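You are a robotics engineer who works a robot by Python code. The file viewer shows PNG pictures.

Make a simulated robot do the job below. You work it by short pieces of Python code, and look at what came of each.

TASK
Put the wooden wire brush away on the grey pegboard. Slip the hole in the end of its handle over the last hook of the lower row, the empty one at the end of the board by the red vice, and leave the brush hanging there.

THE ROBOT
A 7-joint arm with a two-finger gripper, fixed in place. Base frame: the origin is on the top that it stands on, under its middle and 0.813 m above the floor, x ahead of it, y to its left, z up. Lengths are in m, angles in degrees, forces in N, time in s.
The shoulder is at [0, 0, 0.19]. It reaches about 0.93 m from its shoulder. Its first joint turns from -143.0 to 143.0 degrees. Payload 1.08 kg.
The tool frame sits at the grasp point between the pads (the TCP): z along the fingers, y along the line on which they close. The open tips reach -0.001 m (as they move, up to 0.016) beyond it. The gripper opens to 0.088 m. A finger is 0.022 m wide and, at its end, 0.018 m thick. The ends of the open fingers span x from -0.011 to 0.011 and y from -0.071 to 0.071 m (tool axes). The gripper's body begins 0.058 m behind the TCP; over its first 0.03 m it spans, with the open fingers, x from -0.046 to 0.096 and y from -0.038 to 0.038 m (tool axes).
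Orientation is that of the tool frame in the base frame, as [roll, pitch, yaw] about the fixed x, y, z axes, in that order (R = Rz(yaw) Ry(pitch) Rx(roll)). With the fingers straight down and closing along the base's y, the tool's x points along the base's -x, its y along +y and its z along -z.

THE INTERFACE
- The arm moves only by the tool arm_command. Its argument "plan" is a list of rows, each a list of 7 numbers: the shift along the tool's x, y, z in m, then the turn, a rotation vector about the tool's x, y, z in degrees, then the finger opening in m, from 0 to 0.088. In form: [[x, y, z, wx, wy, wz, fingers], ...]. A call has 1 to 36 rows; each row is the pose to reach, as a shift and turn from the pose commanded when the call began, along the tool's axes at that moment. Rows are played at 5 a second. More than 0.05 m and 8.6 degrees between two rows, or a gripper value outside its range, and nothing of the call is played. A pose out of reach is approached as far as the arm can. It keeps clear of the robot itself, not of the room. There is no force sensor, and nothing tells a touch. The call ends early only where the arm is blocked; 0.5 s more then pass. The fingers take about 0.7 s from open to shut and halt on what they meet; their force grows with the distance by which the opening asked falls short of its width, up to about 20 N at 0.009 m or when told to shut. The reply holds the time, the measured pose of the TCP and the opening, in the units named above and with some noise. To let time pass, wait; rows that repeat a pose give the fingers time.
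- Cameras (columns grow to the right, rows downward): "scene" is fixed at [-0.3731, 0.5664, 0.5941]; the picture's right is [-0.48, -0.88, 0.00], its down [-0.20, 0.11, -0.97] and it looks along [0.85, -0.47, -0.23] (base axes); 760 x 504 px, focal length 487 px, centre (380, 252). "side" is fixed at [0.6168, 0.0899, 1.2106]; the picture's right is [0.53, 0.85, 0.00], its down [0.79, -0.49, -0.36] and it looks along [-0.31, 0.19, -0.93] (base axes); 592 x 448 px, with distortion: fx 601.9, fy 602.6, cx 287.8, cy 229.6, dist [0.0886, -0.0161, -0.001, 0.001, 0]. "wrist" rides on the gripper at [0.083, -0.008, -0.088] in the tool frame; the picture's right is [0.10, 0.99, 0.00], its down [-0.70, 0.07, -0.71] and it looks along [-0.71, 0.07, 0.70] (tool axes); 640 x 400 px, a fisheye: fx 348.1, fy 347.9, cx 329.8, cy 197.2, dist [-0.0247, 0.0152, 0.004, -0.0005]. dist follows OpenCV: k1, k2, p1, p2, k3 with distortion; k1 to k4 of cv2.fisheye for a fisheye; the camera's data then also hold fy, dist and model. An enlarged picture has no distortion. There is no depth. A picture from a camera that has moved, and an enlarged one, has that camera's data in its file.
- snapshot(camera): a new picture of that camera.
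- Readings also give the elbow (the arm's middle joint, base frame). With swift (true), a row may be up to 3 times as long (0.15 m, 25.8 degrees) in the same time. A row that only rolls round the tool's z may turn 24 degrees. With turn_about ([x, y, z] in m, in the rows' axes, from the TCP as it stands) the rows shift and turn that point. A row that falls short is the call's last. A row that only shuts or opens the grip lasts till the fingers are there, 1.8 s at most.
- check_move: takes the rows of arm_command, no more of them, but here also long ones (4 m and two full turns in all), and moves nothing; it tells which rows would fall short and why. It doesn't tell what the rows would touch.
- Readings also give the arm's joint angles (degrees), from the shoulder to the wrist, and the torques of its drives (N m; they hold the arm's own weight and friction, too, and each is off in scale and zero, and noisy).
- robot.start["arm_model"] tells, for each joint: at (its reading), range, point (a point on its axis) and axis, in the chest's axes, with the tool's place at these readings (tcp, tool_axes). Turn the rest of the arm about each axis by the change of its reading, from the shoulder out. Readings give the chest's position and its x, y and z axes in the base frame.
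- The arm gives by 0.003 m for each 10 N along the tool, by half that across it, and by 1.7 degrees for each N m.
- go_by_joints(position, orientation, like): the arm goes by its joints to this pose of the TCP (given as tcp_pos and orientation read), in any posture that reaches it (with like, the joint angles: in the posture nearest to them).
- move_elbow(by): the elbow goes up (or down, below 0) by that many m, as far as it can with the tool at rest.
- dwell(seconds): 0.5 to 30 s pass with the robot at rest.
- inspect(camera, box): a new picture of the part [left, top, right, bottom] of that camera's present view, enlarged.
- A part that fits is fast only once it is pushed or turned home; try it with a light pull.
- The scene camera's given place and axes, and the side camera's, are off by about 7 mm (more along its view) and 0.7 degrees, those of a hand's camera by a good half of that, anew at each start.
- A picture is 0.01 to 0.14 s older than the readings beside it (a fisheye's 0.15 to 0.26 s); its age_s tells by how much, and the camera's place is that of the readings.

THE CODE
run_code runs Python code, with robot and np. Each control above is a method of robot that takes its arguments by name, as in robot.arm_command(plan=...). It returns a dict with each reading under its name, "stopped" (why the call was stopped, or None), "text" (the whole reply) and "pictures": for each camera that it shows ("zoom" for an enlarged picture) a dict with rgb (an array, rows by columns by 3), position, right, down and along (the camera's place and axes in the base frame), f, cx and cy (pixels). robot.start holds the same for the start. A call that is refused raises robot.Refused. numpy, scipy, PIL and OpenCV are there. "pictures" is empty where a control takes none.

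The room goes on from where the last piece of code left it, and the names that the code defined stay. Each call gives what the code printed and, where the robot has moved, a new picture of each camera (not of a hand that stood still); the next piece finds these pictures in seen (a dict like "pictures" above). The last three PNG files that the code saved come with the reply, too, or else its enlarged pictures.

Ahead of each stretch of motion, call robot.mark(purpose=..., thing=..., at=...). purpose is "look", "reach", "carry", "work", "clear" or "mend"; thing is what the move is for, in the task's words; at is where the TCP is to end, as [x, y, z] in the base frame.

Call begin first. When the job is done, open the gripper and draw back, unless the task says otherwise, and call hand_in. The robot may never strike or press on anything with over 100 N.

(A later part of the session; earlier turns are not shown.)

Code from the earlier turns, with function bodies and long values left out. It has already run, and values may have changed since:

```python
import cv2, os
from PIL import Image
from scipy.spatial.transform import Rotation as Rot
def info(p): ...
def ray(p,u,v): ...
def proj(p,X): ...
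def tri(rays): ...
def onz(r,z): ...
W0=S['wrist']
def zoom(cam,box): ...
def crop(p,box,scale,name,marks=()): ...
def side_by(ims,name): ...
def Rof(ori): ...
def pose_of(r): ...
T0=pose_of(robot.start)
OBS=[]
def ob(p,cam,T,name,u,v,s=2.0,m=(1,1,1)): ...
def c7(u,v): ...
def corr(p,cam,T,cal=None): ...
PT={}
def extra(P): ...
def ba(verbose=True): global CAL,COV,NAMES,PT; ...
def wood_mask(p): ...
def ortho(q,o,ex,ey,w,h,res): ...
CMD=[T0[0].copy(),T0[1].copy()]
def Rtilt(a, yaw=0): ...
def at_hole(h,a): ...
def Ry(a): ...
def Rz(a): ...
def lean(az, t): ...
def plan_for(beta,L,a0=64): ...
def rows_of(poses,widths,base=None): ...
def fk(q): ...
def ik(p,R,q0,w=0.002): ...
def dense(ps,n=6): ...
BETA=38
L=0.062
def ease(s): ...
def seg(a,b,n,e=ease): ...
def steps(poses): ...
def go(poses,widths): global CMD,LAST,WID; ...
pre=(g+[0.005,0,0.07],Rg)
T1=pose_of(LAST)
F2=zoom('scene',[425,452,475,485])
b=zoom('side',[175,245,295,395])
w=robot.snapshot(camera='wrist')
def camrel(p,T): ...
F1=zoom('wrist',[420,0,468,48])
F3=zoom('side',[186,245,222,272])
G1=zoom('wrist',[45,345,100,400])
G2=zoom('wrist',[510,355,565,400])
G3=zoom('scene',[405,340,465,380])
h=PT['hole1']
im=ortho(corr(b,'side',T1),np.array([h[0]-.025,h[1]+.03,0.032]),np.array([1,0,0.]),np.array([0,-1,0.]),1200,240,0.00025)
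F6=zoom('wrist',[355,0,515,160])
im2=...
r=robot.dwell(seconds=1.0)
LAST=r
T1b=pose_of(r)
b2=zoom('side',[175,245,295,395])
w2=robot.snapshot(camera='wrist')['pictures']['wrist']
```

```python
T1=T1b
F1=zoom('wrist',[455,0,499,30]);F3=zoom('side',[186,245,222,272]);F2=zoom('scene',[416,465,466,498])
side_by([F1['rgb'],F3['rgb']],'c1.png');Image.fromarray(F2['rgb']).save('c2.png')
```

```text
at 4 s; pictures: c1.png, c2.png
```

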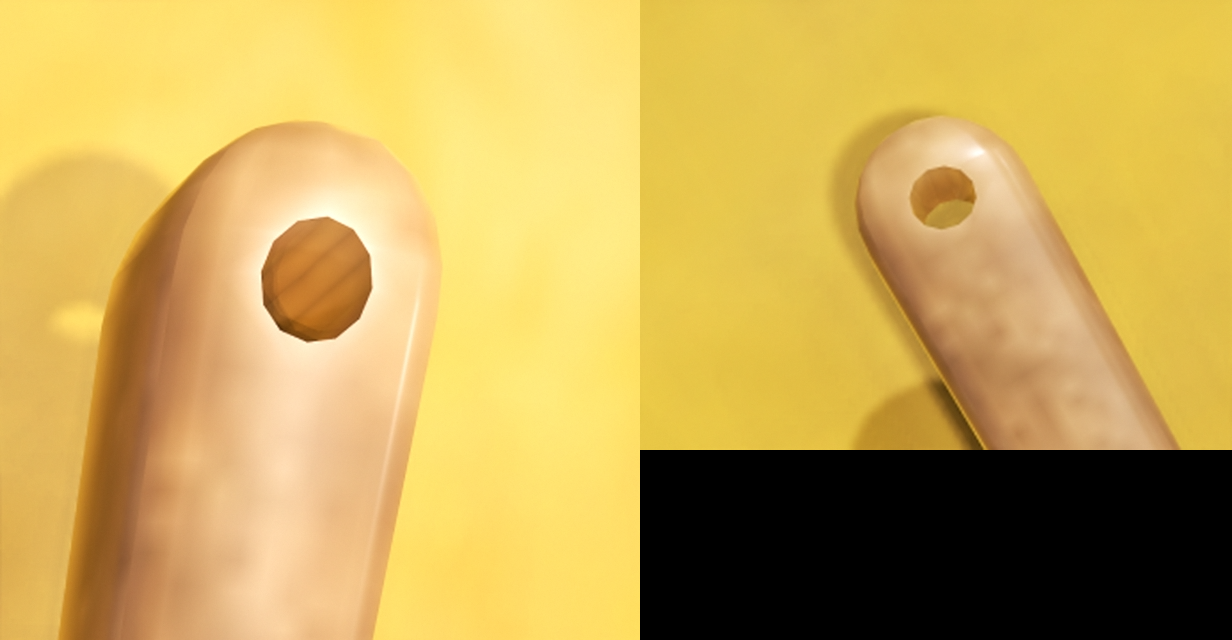

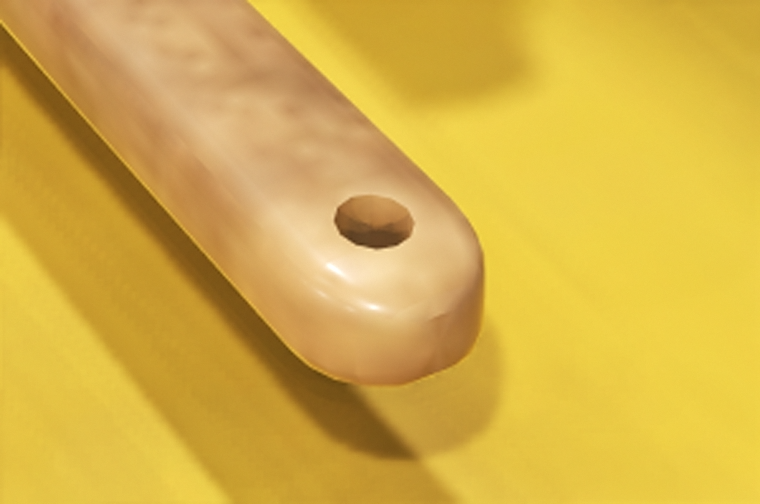

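```python
ob(F1,'wrist',T1,'hole1',317,279.5,2);ob(F3,'side',T1,'hole1',303,197.5,2);ob(F2,'scene',T1,'hole1',374,221.5,2)
ba()
h=PT['hole1']
im=ortho(corr(b2,'side',T1),np.array([h[0]-.025,h[1]+.03,0.032]),np.array([1,0,0.]),np.array([0,-1,0.]),1200,240,0.00025)
F6=zoom('wrist',[385,0,565,180])
im2=ortho(corr(F6,'wrist',T1),np.array([h[0]-.025,h[1]+.03,0.032]),np.array([1,0,0.]),np.array([0,-1,0.]),1200,240,0.00025)
def edges(im,x):
    c=im[:,x-5:x+5].astype(float).mean(1); s=c[:,0]-c[:,1]-0.13*c[:,0]
    ii=np.where(s>0)[0]; return (ii.min(),ii.max(),(ii.min()+ii.max())/2) if len(ii) else None
for x in (150,300,450,700,850,1000): print(x,edges(im,x))
for i in (im,im2): cv2.line(i,(0,120),(1200,120),(0,0,255),1)
Image.fromarray(np.vstack([im,im2])).save('c1.png')
```

```text
scene [-2.6463  5.6532  4.3177] [0.4216 0.555  0.2769] sd [2.5407 2.2457 2.4625]
side [-0.5465 -4.2832  4.1394] [ 0.2403  0.2553 -0.2513] sd [1.79   1.0313 3.791 ]
wrist [ 4.8547  0.2312 -2.6255] [-0.2688 -0.1894  0.3464] sd [1.0051 0.2867 1.2657]
Lbot [0.479  0.2806 0.0003] [2.1133 0.9966 0.8654]
Ltop [0.4805 0.2813 0.0152] [2.0587 0.9291 1.0193]
Rbot [ 0.4813 -0.1426 -0.0011] [2.4117 1.0621 0.9882]
Rtop [ 0.4813 -0.1425  0.0153] [2.2533 0.9648 1.0648]
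bend [0.5578 0.3977 0.5161] [1.6436 1.2879 1.6837]
hole0 [0.2262 0.0698 0.0394] [1.2233 0.5429 1.0351]
hole1 [0.1824 0.1573 0.0395] [1.2122 0.6842 1.0877]
rail [ 0.4985  0.3183 -0.0138] [2.2415 1.0858 1.2664]
root [0.6012 0.3986 0.5136] [1.7769 1.3099 1.7671]
speck [ 0.4811 -0.08    0.0085] [2.4048 0.9183 1.3779]
t_f1 [ 0.0092  0.0604 -0.0003] [1.362  1.3158 2.7734]
t_f2 [ 0.0104  0.0614 -0.0114] [1.2057 1.2631 2.5067]
t_f3 [ 0.0108  0.0733 -0.0139] [1.2086 1.5028 2.4507]
t_f4 [ 0.011   0.0538 -0.0199] [1.2068 1.1249 2.3777]
t_screw [ 0.0061  0.0271 -0.0705] [0.2286 0.2563 1.1306]
tip [0.549  0.398  0.5341] [1.5632 1.2391 1.6693]
big [] cost 16.09633093460717
150 (np.int64(0), np.int64(239), np.float64(119.5))
300 (np.int64(0), np.int64(239), np.float64(119.5))
450 (np.int64(0), np.int64(239), np.float64(119.5))
700 (np.int64(0), np.int64(239), np.float64(119.5))
850 (np.int64(0), np.int64(239), np.float64(119.5))
1000 (np.int64(0), np.int64(239), np.float64(119.5))
at 4 s; pictures: c1.png
```

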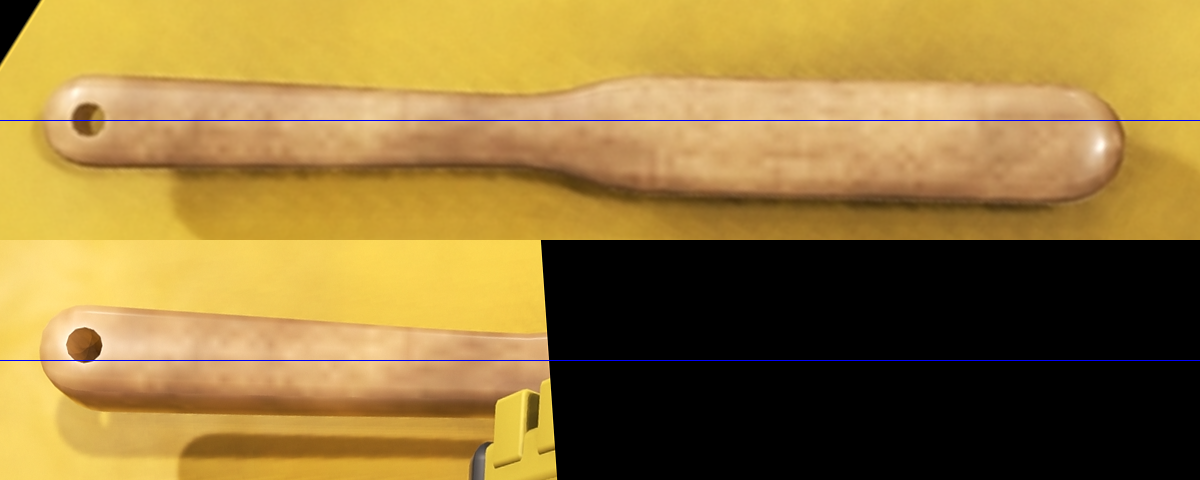

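```python
yaw=-1.36
Rg=Rz(yaw)@Ry(BETA)@T0[1]
g=np.array([h[0],h[1],0.0332])+L*Rz(yaw)[:,0]
def bez(P,s):
    P=[np.array(p,float) for p in P]
    while len(P)>1: P=[a+(b-a)*s for a,b in zip(P[:-1],P[1:])]
    return P[0]
n=11
ctrl=[CMD[0],g+[0.01,-0.02,0.075],g+[0,0,0.075],g+[0,0,0.04],g]
rs=seg(tuple(CMD),(g,Rg),n,lambda s:ease(min(1,s*1.5)))
ps=[(bez(ctrl,ease(s)),rr[1]) for s,rr in zip(np.arange(1,n+1)/n,rs)]
for p,R in ps: print(p-g)
print(steps(ps))
ck=robot.check_move(plan=rows_of(ps,[.05]*n))['text'];print(ck)
if 'every row' in ck:
    robot.mark(purpose='reach',thing='wooden wire brush',at=[float(x) for x in g])
    r=go(ps,0.05)
```

```text
[ 0.0461 -0.0801  0.0694]
[ 0.0371 -0.0651  0.0706]
[ 0.0262 -0.0464  0.0715]
[ 0.016  -0.0288  0.0702]
[ 0.0083 -0.0153  0.0653]
[ 0.0036 -0.0067  0.0559]
[ 0.0012 -0.0022  0.0426]
[ 0.0003 -0.0005  0.0275]
[ 0.     -0.0001  0.0136]
[ 0.     -0.      0.0037]
[0. 0. 0.]
(np.float64(0.02167602814475879), np.float64(0.2758827948910592))
every row is in reach
time_s: 7.0
tcp_pos: [0.2433, 0.1577, 0.0318]
orientation: [-180.0, -37.9, 178.7]
width: 0.0519
joint angles: [-19.9, 21.4, -1.8, 23.7, 19.1, 19.2, 8.4]
joint torques: [-0.33, -8.09, 0.28, -0.21, 0.14, 0.35, 0.03]
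elbow: [0.3316, 0.1316, 0.3816]
joints allow a turn about the tool's z of: [170.0, -190.0]
chest position: [0.0001, -0.0012, 0.2746]
chest axes: [[1.0, 0.0, 0.0], [0.0, 1.0, 0.0], [0.0, 0.0, 1.0]]
stopped None err mm [-1.0345  1.8845 -1.4   ] deg [-0.0023 -0.1     0.06  ]
at 7 s; pictures: scene, wrist, side
```

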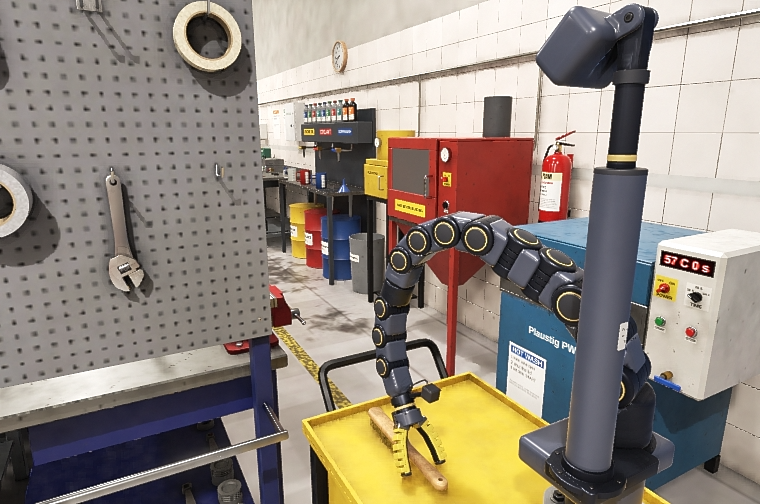

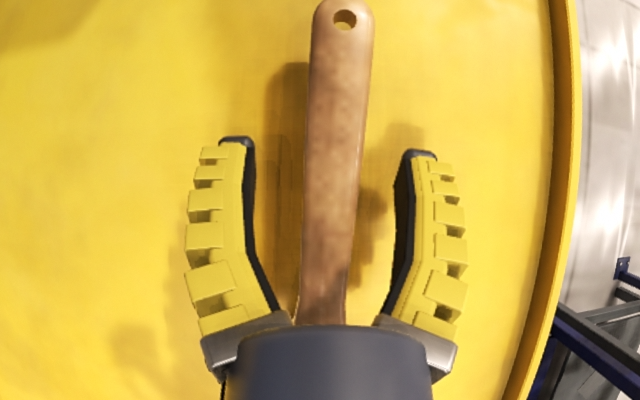

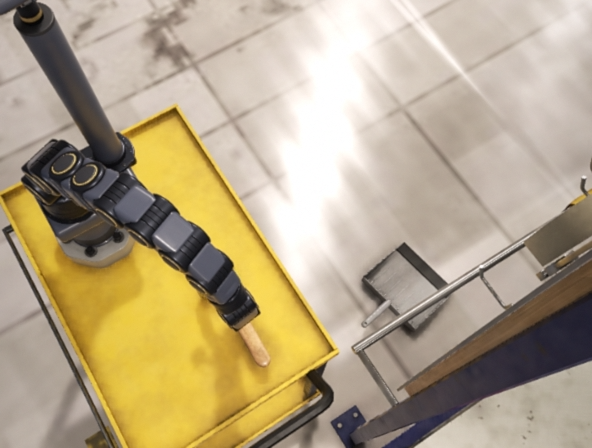

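```python
T2=pose_of(LAST)
H1=zoom('wrist',[315,0,375,44]);H2=zoom('scene',[370,395,470,495])
print(info(H1));print(camrel(H1,T2));print(camrel(H1,CMD));print(camrel(w2,pre))
print(proj(corr(H1,'wrist',T2),PT['hole1']))
Image.fromarray(H1['rgb']).save('c1.png');Image.fromarray(H2['rgb']).save('c2.png')
```

```text
{'position': array([0.2327, 0.1473, 0.1526]), 'right': array([-0.0609,  0.9962,  0.0622]), 'down': array([0.9903, 0.0524, 0.1287]), 'along': array([ 0.125 ,  0.0694, -0.9898]), 'f': 2387.5, 'cx': 200.9, 'cy': 1656.4, 'age_s': 0.191}
(array([ 0.0824, -0.0106, -0.089 ]), array([[ 0.1041, -0.7012, -0.7054],
       [ 0.9946,  0.0749,  0.0722],
       [ 0.0022, -0.709 ,  0.7052]]))
(array([ 0.0825, -0.0088, -0.0871]), array([[ 0.1049, -0.6999, -0.7066],
       [ 0.9945,  0.0759,  0.0723],
       [ 0.003 , -0.7102,  0.7041]]))
(array([ 0.0815, -0.0089, -0.0866]), array([[ 0.1046, -0.6997, -0.7068],
       [ 0.9945,  0.073 ,  0.0748],
       [-0.0008, -0.7107,  0.7035]]))
[306.6185 309.4858]
at 7 s; pictures: c1.png, c2.png
```

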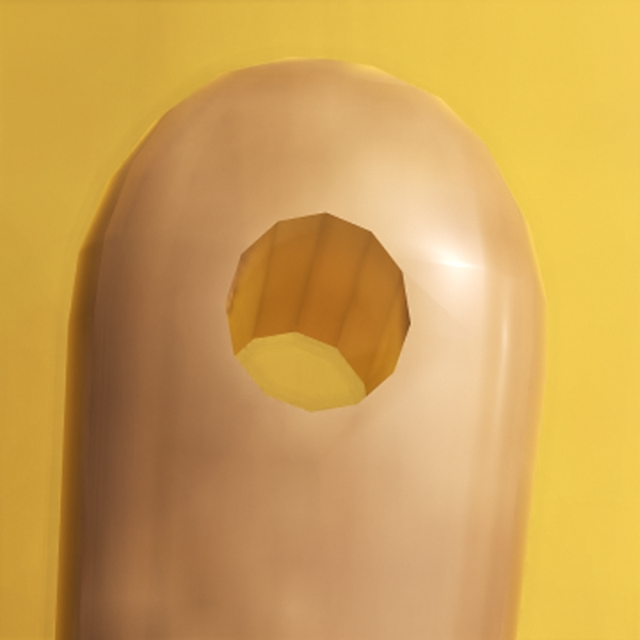

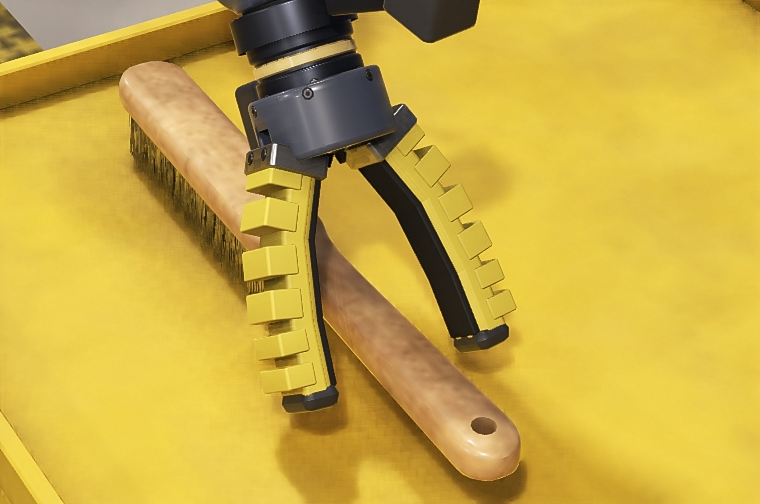

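```python
ob(H1,'wrist',T2,'hole1',318.5,311.5,5)
robot.mark(purpose='reach',thing='wooden wire brush',at=[float(x) for x in g])
r=go([tuple(CMD)],0.0)
H3=zoom('wrist',[315,0,375,44]);H4=zoom('scene',[370,395,470,495]);print(info(H3))
Image.fromarray(H3['rgb']).save('c1.png');Image.fromarray(H4['rgb']).save('c2.png')
```

```text
time_s: 7.9
tcp_pos: [0.2436, 0.1578, 0.0321]
orientation: [-180.0, -37.6, 178.7]
width: 0.0084
joint angles: [-19.9, 21.4, -1.8, 23.8, 19.1, 19.2, 8.4]
joint torques: [-0.09, -6.18, 0.22, 1.37, 0.09, 0.45, 0.01]
elbow: [0.3315, 0.1334, 0.3833]
joints allow a turn about the tool's z of: [170.0, -190.0]
chest position: [0.0001, -0.0012, 0.2746]
chest axes: [[1.0, 0.0, 0.0], [0.0, 1.0, 0.0], [0.0, 0.0, 1.0]]
stopped None err mm [-0.7345  1.9845 -1.1   ] deg [-0.0093 -0.3999  0.06  ]
{'position': array([0.2321, 0.1475, 0.153 ]), 'right': array([-0.0598,  0.9962,  0.0625]), 'down': array([0.9899, 0.0511, 0.1325]), 'along': array([ 0.1288,  0.0698, -0.9892]), 'f': 2387.5, 'cx': 200.9, 'cy': 1656.4, 'age_s': 0.194}
at 8 s; pictures: scene, wrist, side, c1.png, c2.png
```

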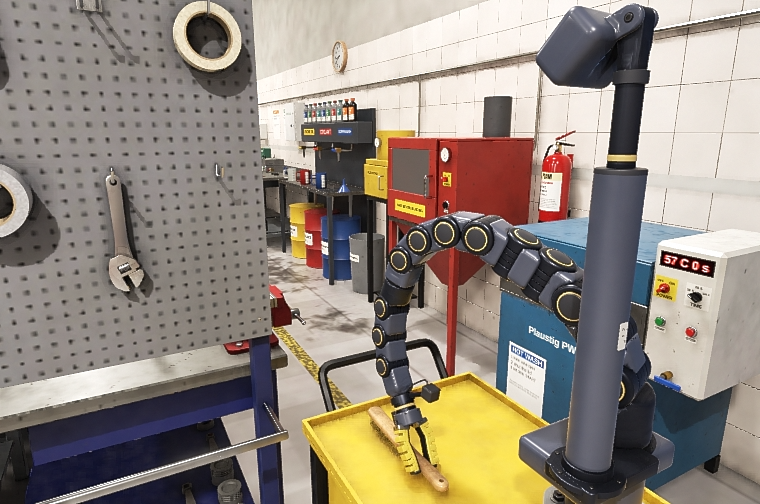

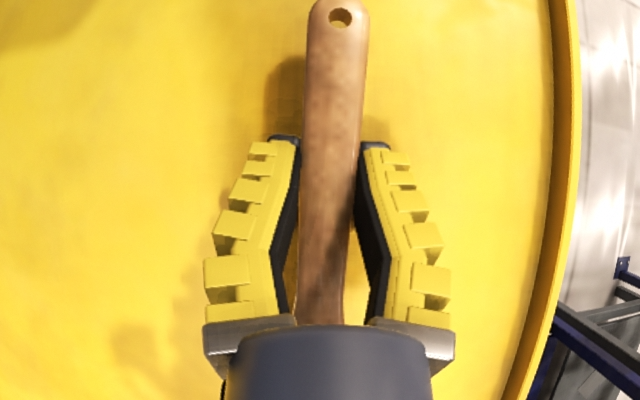

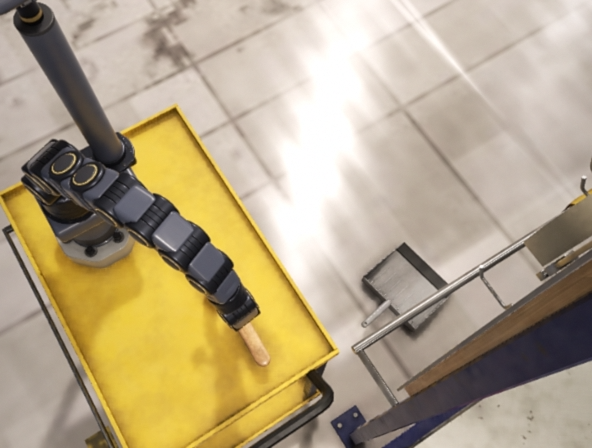

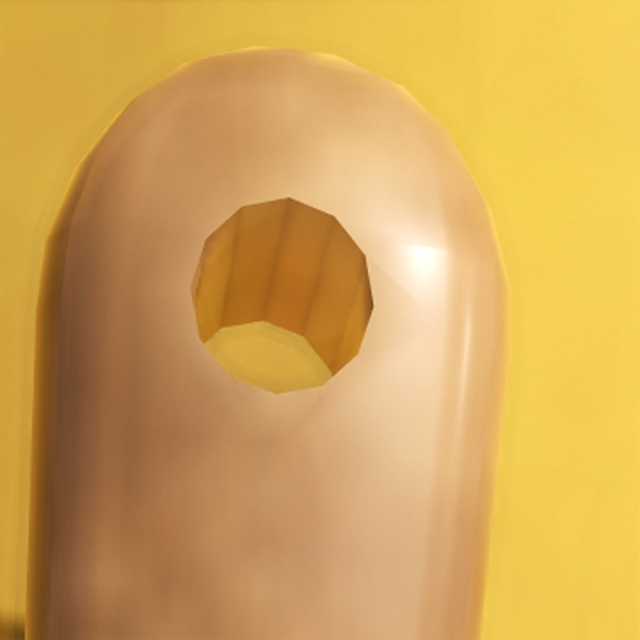

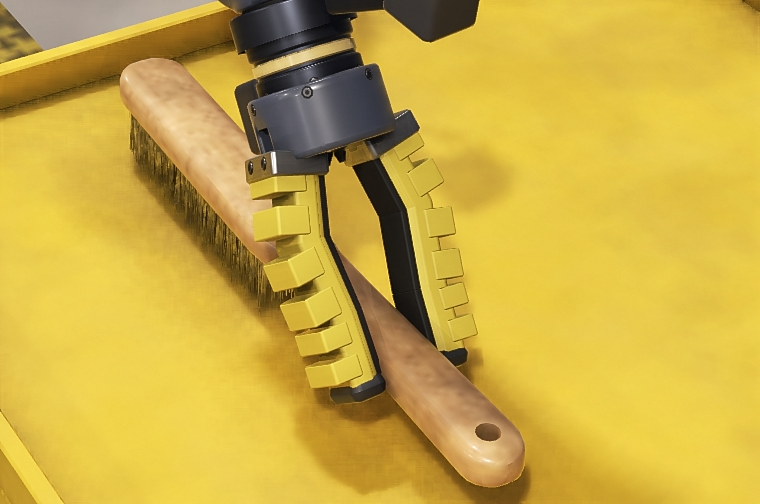

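```python
up=(g+[0.005,0.0,0.04],Rg)
robot.mark(purpose='carry',thing='wooden wire brush',at=[float(x) for x in up[0]])
r=go(seg(tuple(CMD),up,5),0.0)
T3=pose_of(LAST)
H5=zoom('wrist',[315,0,375,44]);H6=zoom('scene',[360,375,470,485]);print(info(H5))
Image.fromarray(H5['rgb']).save('c1.png');Image.fromarray(H6['rgb']).save('c2.png')
```

```text
time_s: 9.2
tcp_pos: [0.2502, 0.1567, 0.0733]
orientation: [179.9, -37.9, 178.8]
width: 0.008
joint angles: [-19.3, 19.2, -2.2, 24.0, 18.7, 21.0, 9.6]
joint torques: [0.01, -8.43, 0.16, -0.33, 0.07, 0.47, 0.02]
elbow: [0.3225, 0.1281, 0.4178]
joints allow a turn about the tool's z of: [170.0, -200.0]
chest position: [0.0001, -0.0012, 0.2746]
chest axes: [[1.0, 0.0, 0.0], [0.0, 1.0, 0.0], [0.0, 0.0, 1.0]]
stopped None err mm [0.8655 0.8845 0.1   ] deg [ 0.0766 -0.1017  0.0985]
{'position': array([0.2379, 0.1464, 0.192 ]), 'right': array([-0.0582,  0.9962,  0.0637]), 'down': array([0.9903, 0.0495, 0.1296]), 'along': array([ 0.1259,  0.0707, -0.9895]), 'f': 2387.5, 'cx': 200.9, 'cy': 1656.4, 'age_s': 0.198}
at 9 s; pictures: scene, wrist, side, c1.png, c2.png
```

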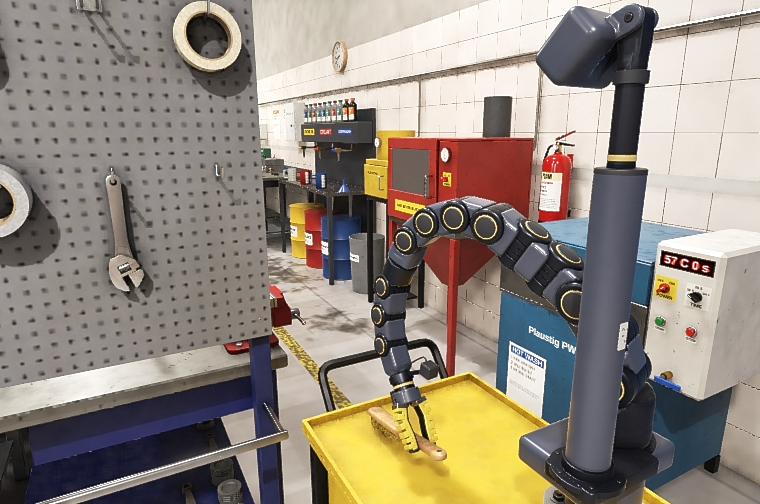

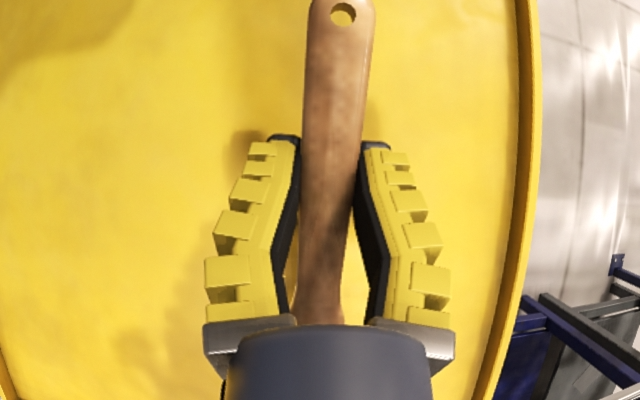

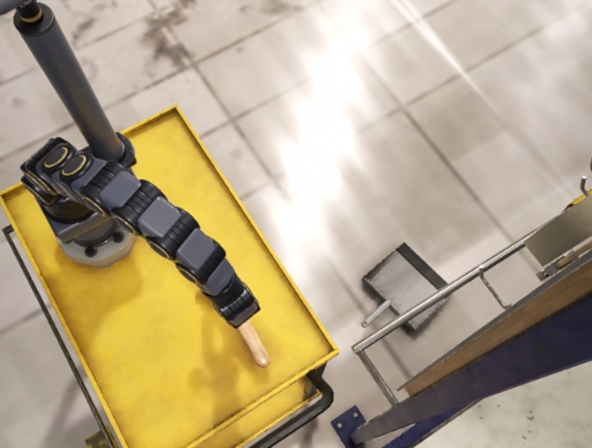

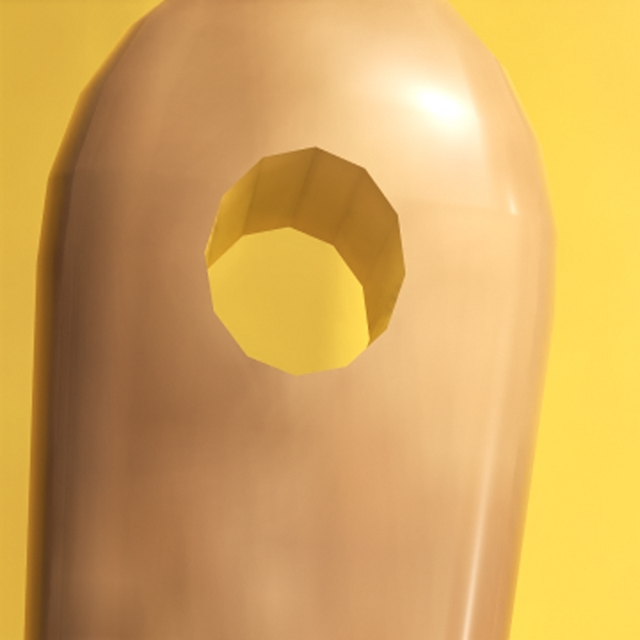

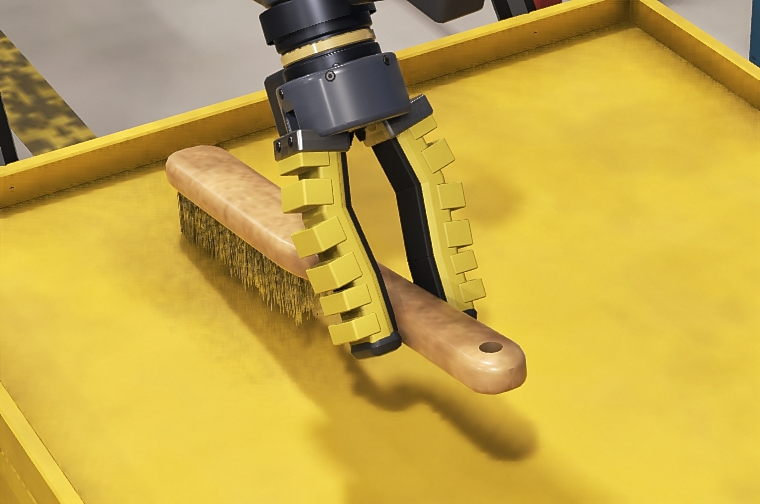

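```python
def Bframe(a,psi=0): # columns: e (toward the hole end), side, down-normal ; psi = turn about the hole axis
    return Rtilt(a)@Rz(-psi)
print(Bframe(64,20))
def plan2(beta,L,psi,m=0):
    Rg=Rz(yaw)@Ry(beta)@T0[1]
    g=np.array([h[0],h[1],0.033])+L*Rz(yaw)[:,0]
    def ah(hh,a,ps):
        B=Bframe(a,ps); return (hh-B[:,0]*L+m*np.array([.55,.55,.6]),B@Ry(beta))
    t=26+beta
    return [(g,Rg),(g+[0,0,.10],Rg),
     (np.array([.35,.2,.28]),lean(20,t*.3)@Rz(65)@T0[1]),(np.array([.37,.28,.42]),lean(10,t*.8)@Rz(130)@T0[1]),
     ah(PT['tip']+[-.03,0,.02],64,psi),ah(PT['tip']+[-.007,0,.015],64,psi),ah(PT['bend'],64,psi),ah(PT['bend'],30,psi),ah(PT['bend']+[.01,0,0],3,psi*.5),ah(PT['bend']+[.01,0,0],3,0),ah(PT['bend']+[-.10,0,0],3,0)]
print((Bframe(64)@Ry(10))[:,2],Rtilt(54)[:,2])
for beta in (0,6,12):
  for psi in (0,15,30):
    for m in (0,0.02):
        ps=plan2(beta,0.15,psi,m)
        r=robot.check_move(plan=rows_of(ps,[.05]*len(ps)))
        print(beta,psi,m,r['text'].split('\n')[0][:170])
```

```text
[[ 0.8446  0.3074  0.4384]
 [ 0.342  -0.9397  0.    ]
 [ 0.4119  0.1499 -0.8988]]
[ 0.5878  0.     -0.809 ] [ 0.5878  0.     -0.809 ]
0 0 0 would fall short: row 5, 6, 7 (row 5: joint 6 at its end (1 is at the shoulder); short by 0.02 m and 7.0 degrees; another posture of the arm reaches the last pose)
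0 0 0.02 would fall short: row 5, 6, 7, 8 (row 5: joint 6 at its end (1 is at the shoulder); short by 0.044 m and 15.0 degrees; another posture of the arm reaches the last pose)
0 15 0 every row is in reach
0 15 0.02 would fall short: row 5, 6, 7 (row 5: joint 6 at its end (1 is at the shoulder); short by 0.02 m and 12.0 degrees; another posture of the arm reaches the last pose)
0 30 0 every row is in reach
0 30 0.02 would fall short: row 6 (row 6: joint 6, 7 at its end (1 is at the shoulder); short by 0.024 m and 0.0 degrees; another posture of the arm reaches the last pose)
6 0 0 would fall short: row 6 (row 6: joint 6 at its end (1 is at the shoulder); short by 0.01 m and 0.0 degrees; another posture of the arm reaches the last pose)
6 0 0.02 would fall short: row 5, 6, 7 (row 5: joint 6 at its end (1 is at the shoulder); short by 0.022 m and 7.0 degrees; another posture of the arm reaches the last pose)
6 15 0 every row is in reach
6 15 0.02 every row is in reach
6 30 0 every row is in reach
6 30 0.02 every row is in reach
12 0 0 every row is in reach
12 0 0.02 would fall short: row 6 (row 6: joint 6 at its end (1 is at the shoulder); short by 0.019 m and 0.0 degrees; another posture of the arm reaches the last pose)
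12 15 0 every row is in reach
12 15 0.02 every row is in reach
12 30 0 every row is in reach
12 30 0.02 every row is in reach
at 9 s; pictures: scene, wrist, side
```

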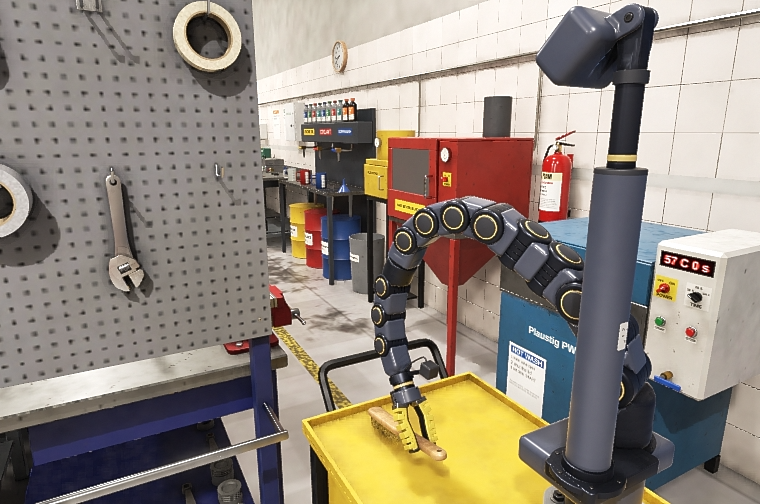

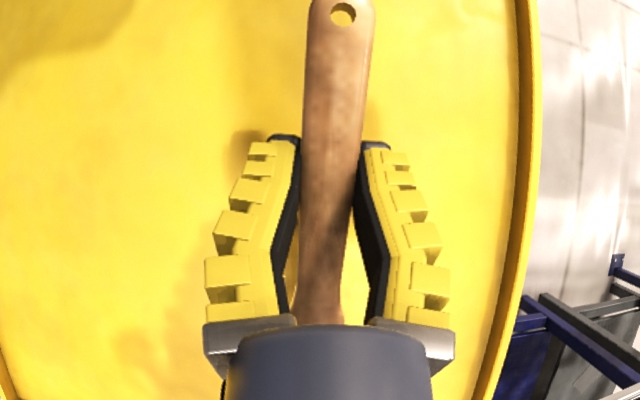

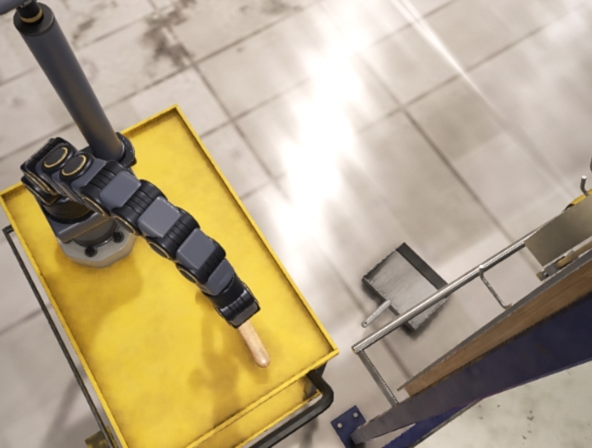

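```python
BETA=6;L=0.15
Rg2=Rz(yaw)@Ry(BETA)@T0[1]
g2=np.array([h[0],h[1],0.0335])+L*Rz(yaw)[:,0]
down=(g+[0,0,0.001],Rg)
ps=seg(tuple(CMD),down,4)+[down]+seg(down,(g2,Rg2),7)
ws=[0]*4+[0.055]*8
print(steps(ps))
robot.mark(purpose='mend',thing='wooden wire brush',at=[float(x) for x in g2])
r=go(ps,ws)
T4=pose_of(LAST)
I1=zoom('scene',[355,380,475,500]);I2=zoom('scene',[416,465,466,498]);I3=zoom('side',[186,245,222,272])
Image.fromarray(I1['rgb']).save('c1.png');side_by([I2['rgb'],I3['rgb']],'c2.png')
```

```text
(np.float64(0.018729455496855688), np.float64(6.81049562682216))
time_s: 12.2
tcp_pos: [0.3323, 0.1536, 0.0334]
orientation: [-179.8, -6.1, 178.7]
width: 0.0564
joint angles: [-20.5, 18.1, -4.5, 26.8, 19.2, 8.3, 10.9]
joint torques: [0.37, -7.55, 0.09, -0.1, 0.0, 0.04, 0.03]
elbow: [0.3042, 0.1413, 0.4232]
joints allow a turn about the tool's z of: [180.0, -220.0]
chest position: [0.0001, -0.0012, 0.2746]
chest axes: [[1.0, 0.0, 0.0], [0.0, 1.0, 0.0], [0.0, 0.0, 1.0]]
stopped None err mm [-0.0097 -0.1269 -0.1   ] deg [-0.1965  0.1046  0.0811]
at 12 s; pictures: scene, wrist, side, c1.png, c2.png
```

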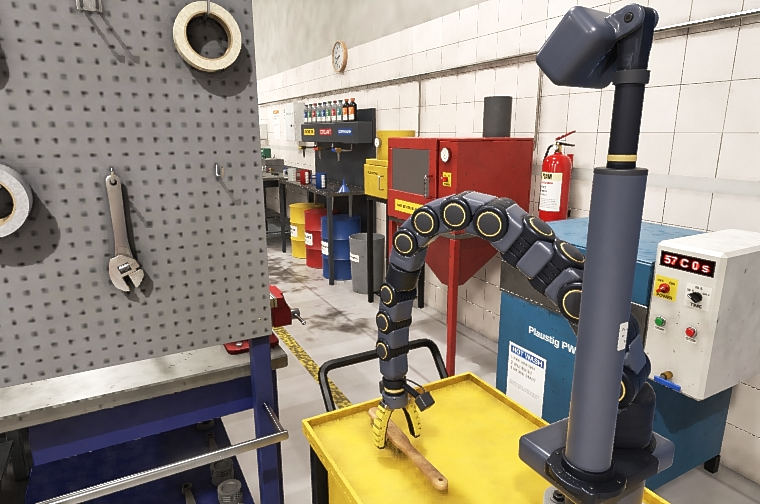

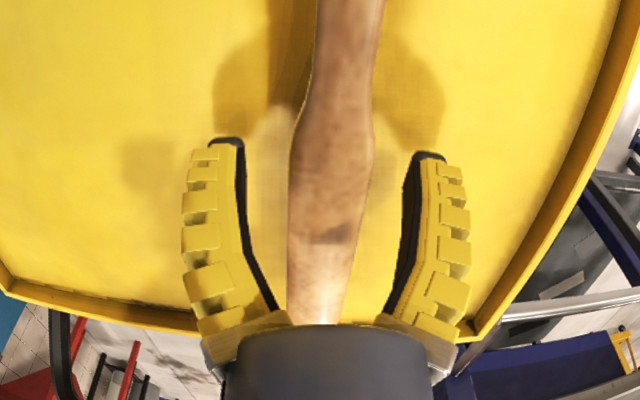

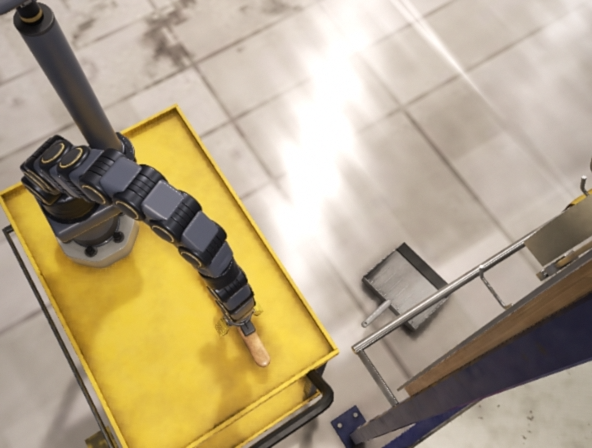

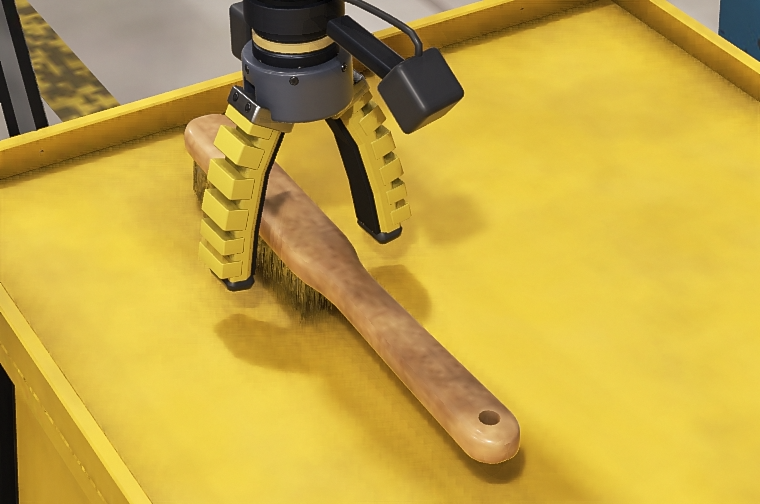

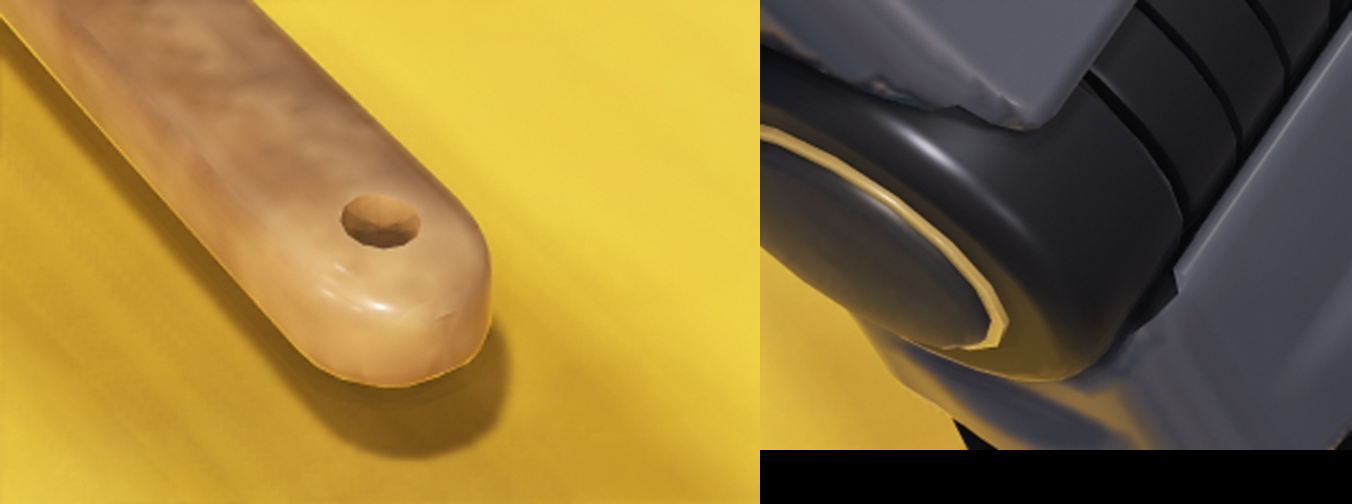

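```python
WB=[230,0,430,325]
REF0=zoom('wrist',[190,20,490,320]);print(info(REF0),camrel(REF0,CMD))
up=(g2+[0.0,0.0,0.04],Rg2)
robot.mark(purpose='reach',thing='wooden wire brush',at=[float(x) for x in g2])
r=go([tuple(CMD)],0.0)
J0=zoom('scene',[355,380,475,500]);REF1=zoom('wrist',[190,20,490,320])
robot.mark(purpose='carry',thing='wooden wire brush',at=[float(x) for x in up[0]])
r=go(seg(tuple(CMD),up,4),0.0)
T5=pose_of(LAST)
J1=zoom('scene',[355,360,475,480]);REF2=zoom('wrist',[190,20,490,320])
side_by([J0['rgb'],J1['rgb']],'c1.png');side_by([REF0['rgb'],REF1['rgb'],REF2['rgb']],'c2.png')
```

```text
{'position': array([0.2586, 0.1461, 0.1284]), 'right': array([-0.0798,  0.9968,  0.0072]), 'down': array([0.7746, 0.0575, 0.6298]), 'along': array([ 0.6274,  0.0558, -0.7767]), 'f': 621.7, 'cx': 294.6, 'cy': 386.0, 'age_s': 0.19} (array([ 0.083 , -0.0094, -0.0867]), array([[ 0.1036, -0.703 , -0.7037],
       [ 0.9946,  0.0759,  0.0707],
       [ 0.0037, -0.7072,  0.707 ]]))
time_s: 13.1
tcp_pos: [0.3319, 0.1538, 0.0346]
orientation: [179.9, -5.9, 178.6]
width: 0.0213
joint angles: [-20.6, 18.0, -4.1, 26.9, 19.1, 8.1, 10.4]
joint torques: [-0.16, -4.39, 0.18, -0.7, 0.03, -0.59, 0.02]
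elbow: [0.3028, 0.1423, 0.4211]
joints allow a turn about the tool's z of: [180.0, -220.0]
chest position: [0.0001, -0.0012, 0.2746]
chest axes: [[1.0, 0.0, 0.0], [0.0, 1.0, 0.0], [0.0, 0.0, 1.0]]
stopped None err mm [-0.4097  0.0731  1.1   ] deg [ 0.097  -0.1024 -0.0504]
time_s: 14.3
tcp_pos: [0.3319, 0.1545, 0.0738]
orientation: [-180.0, -5.9, 178.7]
width: 0.0207
joint angles: [-20.3, 15.8, -5.0, 27.2, 19.2, 10.0, 11.5]
joint torques: [0.19, -8.28, 0.23, -1.24, 0.0, 0.07, 0.05]
elbow: [0.2887, 0.139, 0.4585]
joints allow a turn about the tool's z of: [180.0, -220.0]
chest position: [0.0001, -0.0012, 0.2746]
chest axes: [[1.0, 0.0, 0.0], [0.0, 1.0, 0.0], [0.0, 0.0, 1.0]]
stopped None err mm [-0.4097  0.7731  0.3   ] deg [-0.0023 -0.1     0.06  ]
at 14 s; pictures: scene, wrist, side, c1.png, c2.png
```

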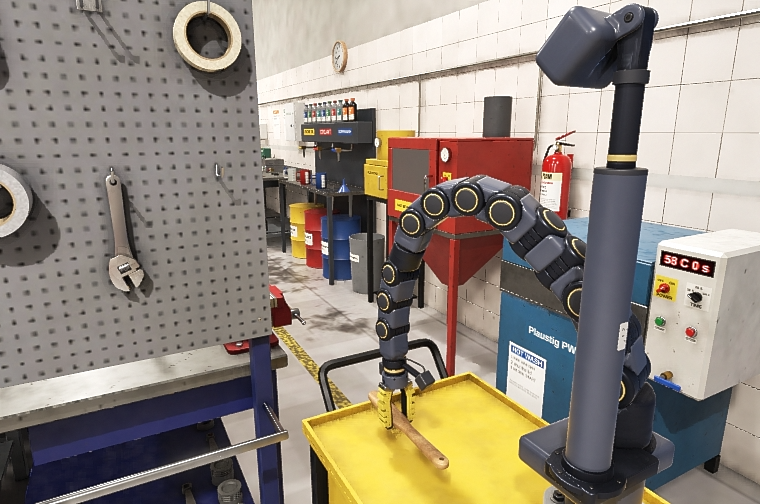

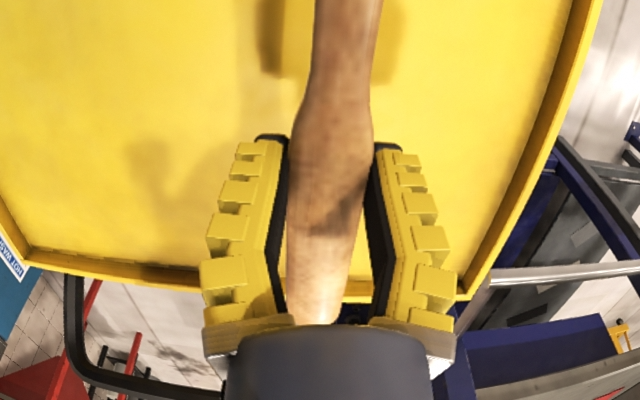

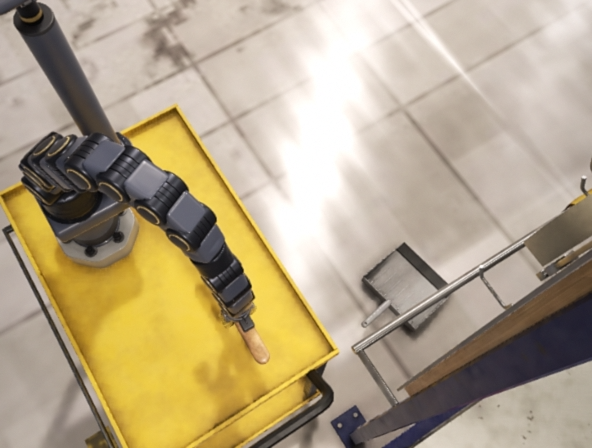

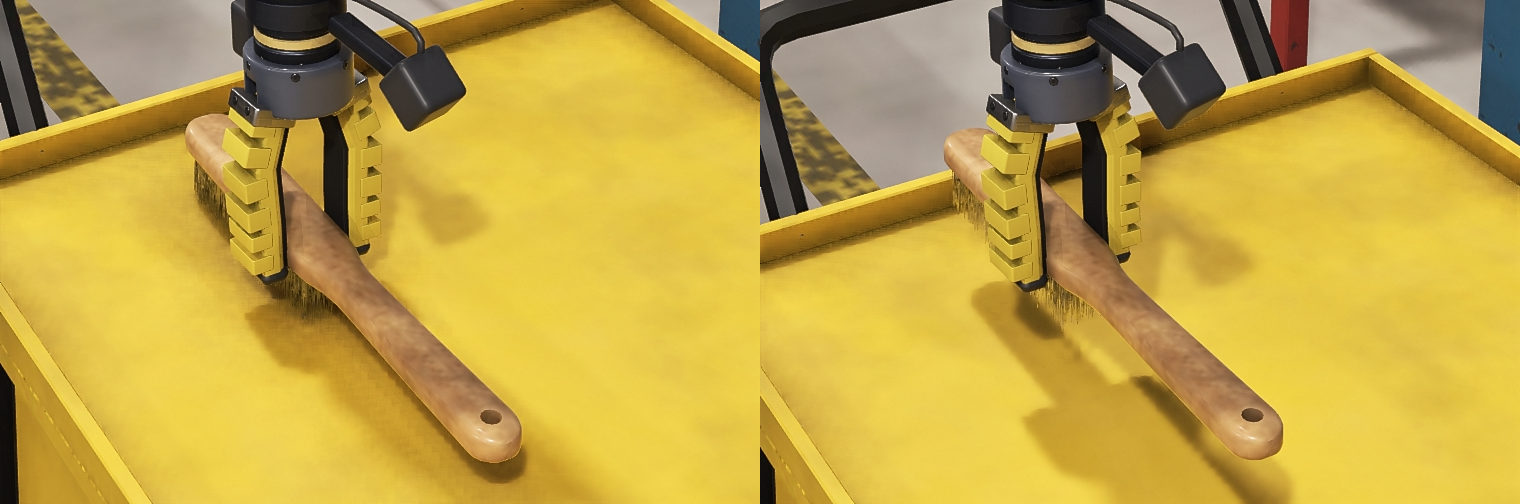

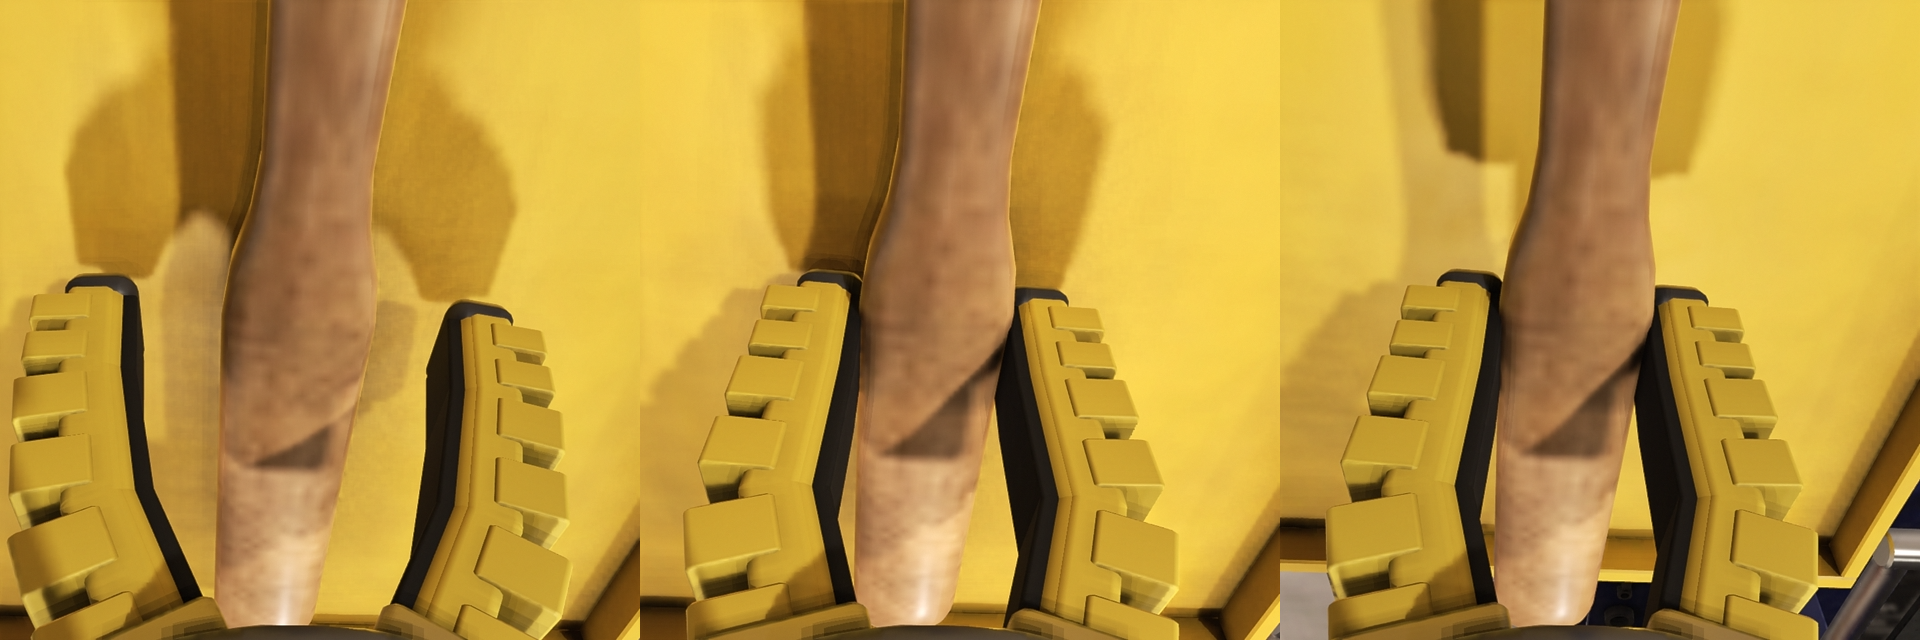

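```python
CT=camrel(W0,T0); CT=(np.array([0.083,-0.0089,-0.0867]),CT[1])
def tool_from(p):
    Rc=np.column_stack([p['right'],p['down'],p['along']]); R=Rot.from_matrix(Rc@CT[1].T).as_matrix()
    return (p['position']-R@CT[0],R)
T5c=tool_from(REF2);T4c=tool_from(REF1)
print(T5c[0]-CMD[0],np.degrees(Rot.from_matrix(T5c[1]@CMD[1].T).as_rotvec()))
h4=onz(ray(corr(J0,'scene',T4),491,417),0.0395);print('hole on tray',h4,T4c[1].T@(h4-T4c[0]))
K1=zoom('scene',[416,446,466,479]);K2=zoom('side',[235,335,285,373])
o,d=ray(corr(J1,'scene',T5),492,415)
for t in np.arange(0.84,0.89,0.002):
    X=o+d*t; q=T5c[1].T@(X-T5c[0])
    if abs(q[1])<0.004: print(X,q)
side_by([K1['rgb'],K2['rgb']],'c1.png')
```

```text
[0.0018 0.0001 0.0012] [-0.0973  0.0605 -0.0242]
hole on tray [0.1821 0.1559 0.0395] [ 0.1488 -0.0012  0.0105]
[0.1756 0.1616 0.0848] [0.1588 0.0039 0.0067]
[0.1769 0.1607 0.0836] [0.1574 0.003  0.0077]
[0.1781 0.1597 0.0824] [0.156  0.0021 0.0088]
[0.1794 0.1588 0.0813] [0.1545 0.0012 0.0098]
[0.1807 0.1578 0.0801] [0.1531 0.0002 0.0109]
[0.182  0.1568 0.0789] [ 0.1517 -0.0007  0.0119]
[0.1833 0.1559 0.0777] [ 0.1503 -0.0016  0.013 ]
[0.1846 0.1549 0.0765] [ 0.1488 -0.0025  0.014 ]
[0.1859 0.154  0.0753] [ 0.1474 -0.0035  0.0151]
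at 14 s; pictures: c1.png
```

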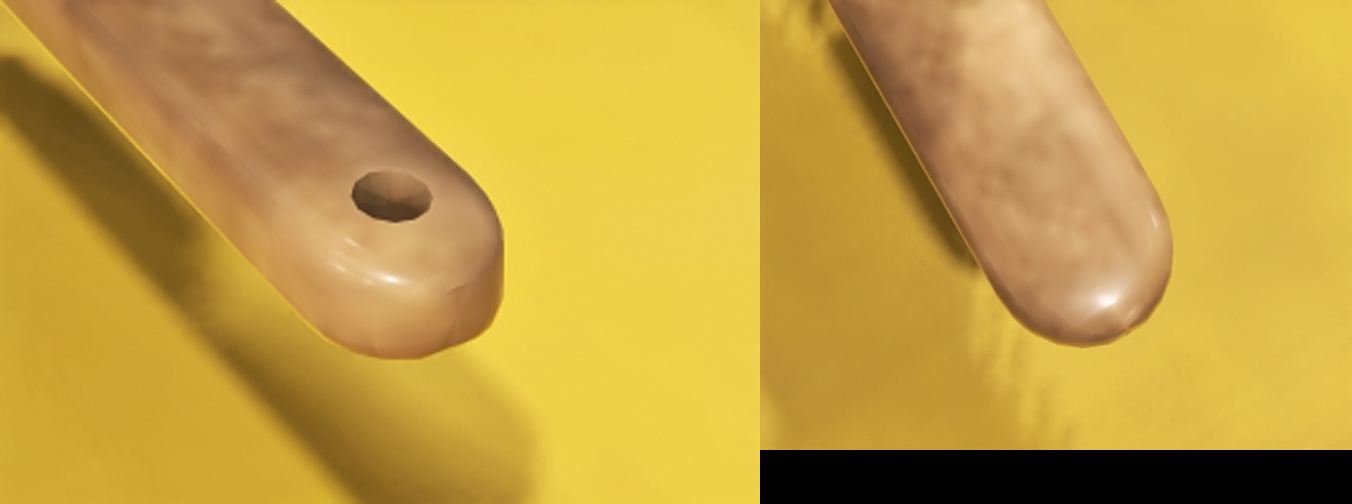

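```python
TH=0.0128
RB=Ry(-BETA)            # brush frame in the tool frame
HT=np.array([0.150,-0.001,0.0115])   # hole, top face, in the tool frame
HM=HT+RB[:,2]*TH/2
U=(PT['tip']-PT['bend']);U/=np.linalg.norm(U);print(U,np.degrees(np.arctan2(U[2],-U[0])))
PSI=15
def tool_for(hm,a,psi):
    R=Bframe(a,psi)@RB.T
    return (np.array(hm)-R@HM,R)
def trap(s,k=0.18):
    s=min(max(s,0),1); v=1/(1-k)
    return v*s*s/(2*k) if s<k else (1-v*(1-s)**2/(2*k) if s>1-k else v*(s-k/2))
goal=tool_for(PT['tip']+U*0.03,64,PSI)
PHI=198
Sw=Rot.from_matrix(goal[1]@(Rz(PHI)@CMD[1]).T).as_rotvec();print(np.degrees(Sw),goal[0])
n=32
ctrl=[CMD[0],CMD[0]+[0.0,0.0,0.2],goal[0]+[-0.06,-0.08,0.0],goal[0]]
ps=[]
for s in np.arange(1,n+1)/n:
    ps.append((bez(ctrl,trap(s,.25)),Rot.from_rotvec(Sw*ease(s)).as_matrix()@Rz(PHI*trap(s))@CMD[1]))
print(steps(ps))
for p,R in ps[1::2]:
    e=p+R@(HM+RB[:,0]*0.013);f=p+R@(HM-RB[:,0]*0.257+RB[:,2]*0.03)
    print(p,e,f,round(np.linalg.norm(e-PT['tip']),3))
extra_=[tool_for(PT['bend'],64,PSI),tool_for(PT['bend'],30,PSI),tool_for(PT['bend']+[.01,0,0],3,PSI),tool_for(PT['bend']+[.01,0,0],3,0)]
print(robot.check_move(plan=rows_of(ps+extra_,[0]*(n+4)))['text'])
```

```text
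[-0.4393  0.0134  0.8983] 63.94115344328992
[  0.3721 -25.9982  -1.6118] [0.4045 0.3585 0.4995]
(np.float64(0.02562866391878098), np.float64(7.568653103452099))
[0.3323 0.1538 0.0798] [0.169  0.1492 0.0768] [0.4391 0.1551 0.0481] 0.645
[0.3324 0.1544 0.0986] [0.1713 0.1277 0.0933] [0.4384 0.1702 0.0685] 0.64
[0.3327 0.1569 0.1302] [0.1818 0.0947 0.1217] [0.4331 0.196  0.1023] 0.63
[0.3335 0.1633 0.1745] [0.2041 0.0642 0.1631] [0.4213 0.2268 0.1485] 0.607
[0.3352 0.1745 0.2244] [0.2361 0.0451 0.2116] [0.4046 0.2579 0.1995] 0.571
[0.3377 0.189  0.2728] [0.2756 0.0383 0.2615] [0.3845 0.2868 0.2472] 0.528
[0.3413 0.2065 0.3188] [0.32   0.0446 0.3124] [0.3629 0.3119 0.2903] 0.476
[0.3459 0.2261 0.3615] [0.3663 0.064  0.3637] [0.3418 0.3322 0.3277] 0.417
[0.3519 0.2475 0.4   ] [0.4118 0.0961 0.414 ] [0.3232 0.3469 0.3589] 0.353
[0.3591 0.2699 0.4335] [0.4536 0.1395 0.4613] [0.309  0.356  0.3838] 0.285
[0.3679 0.2928 0.461 ] [0.4897 0.1922 0.5029] [0.3009 0.3597 0.4025] 0.216
[0.3784 0.3156 0.4818] [0.5187 0.2517 0.5359] [0.2999 0.3588 0.4156] 0.149
[0.3889 0.335  0.4937] [0.538  0.3121 0.5565] [0.3052 0.3515 0.4221] 0.089
[0.3973 0.3483 0.4983] [0.5459 0.3624 0.5648] [0.3143 0.3408 0.4244] 0.047
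[0.4027 0.356  0.4994] [0.5472 0.3921 0.5666] [0.3226 0.3341 0.4251] 0.033
[0.4045 0.3585 0.4995] [0.5471 0.4018 0.5666] [0.3258 0.3319 0.4253] 0.033
every row is in reach
at 14 s; pictures: scene, wrist, side
```

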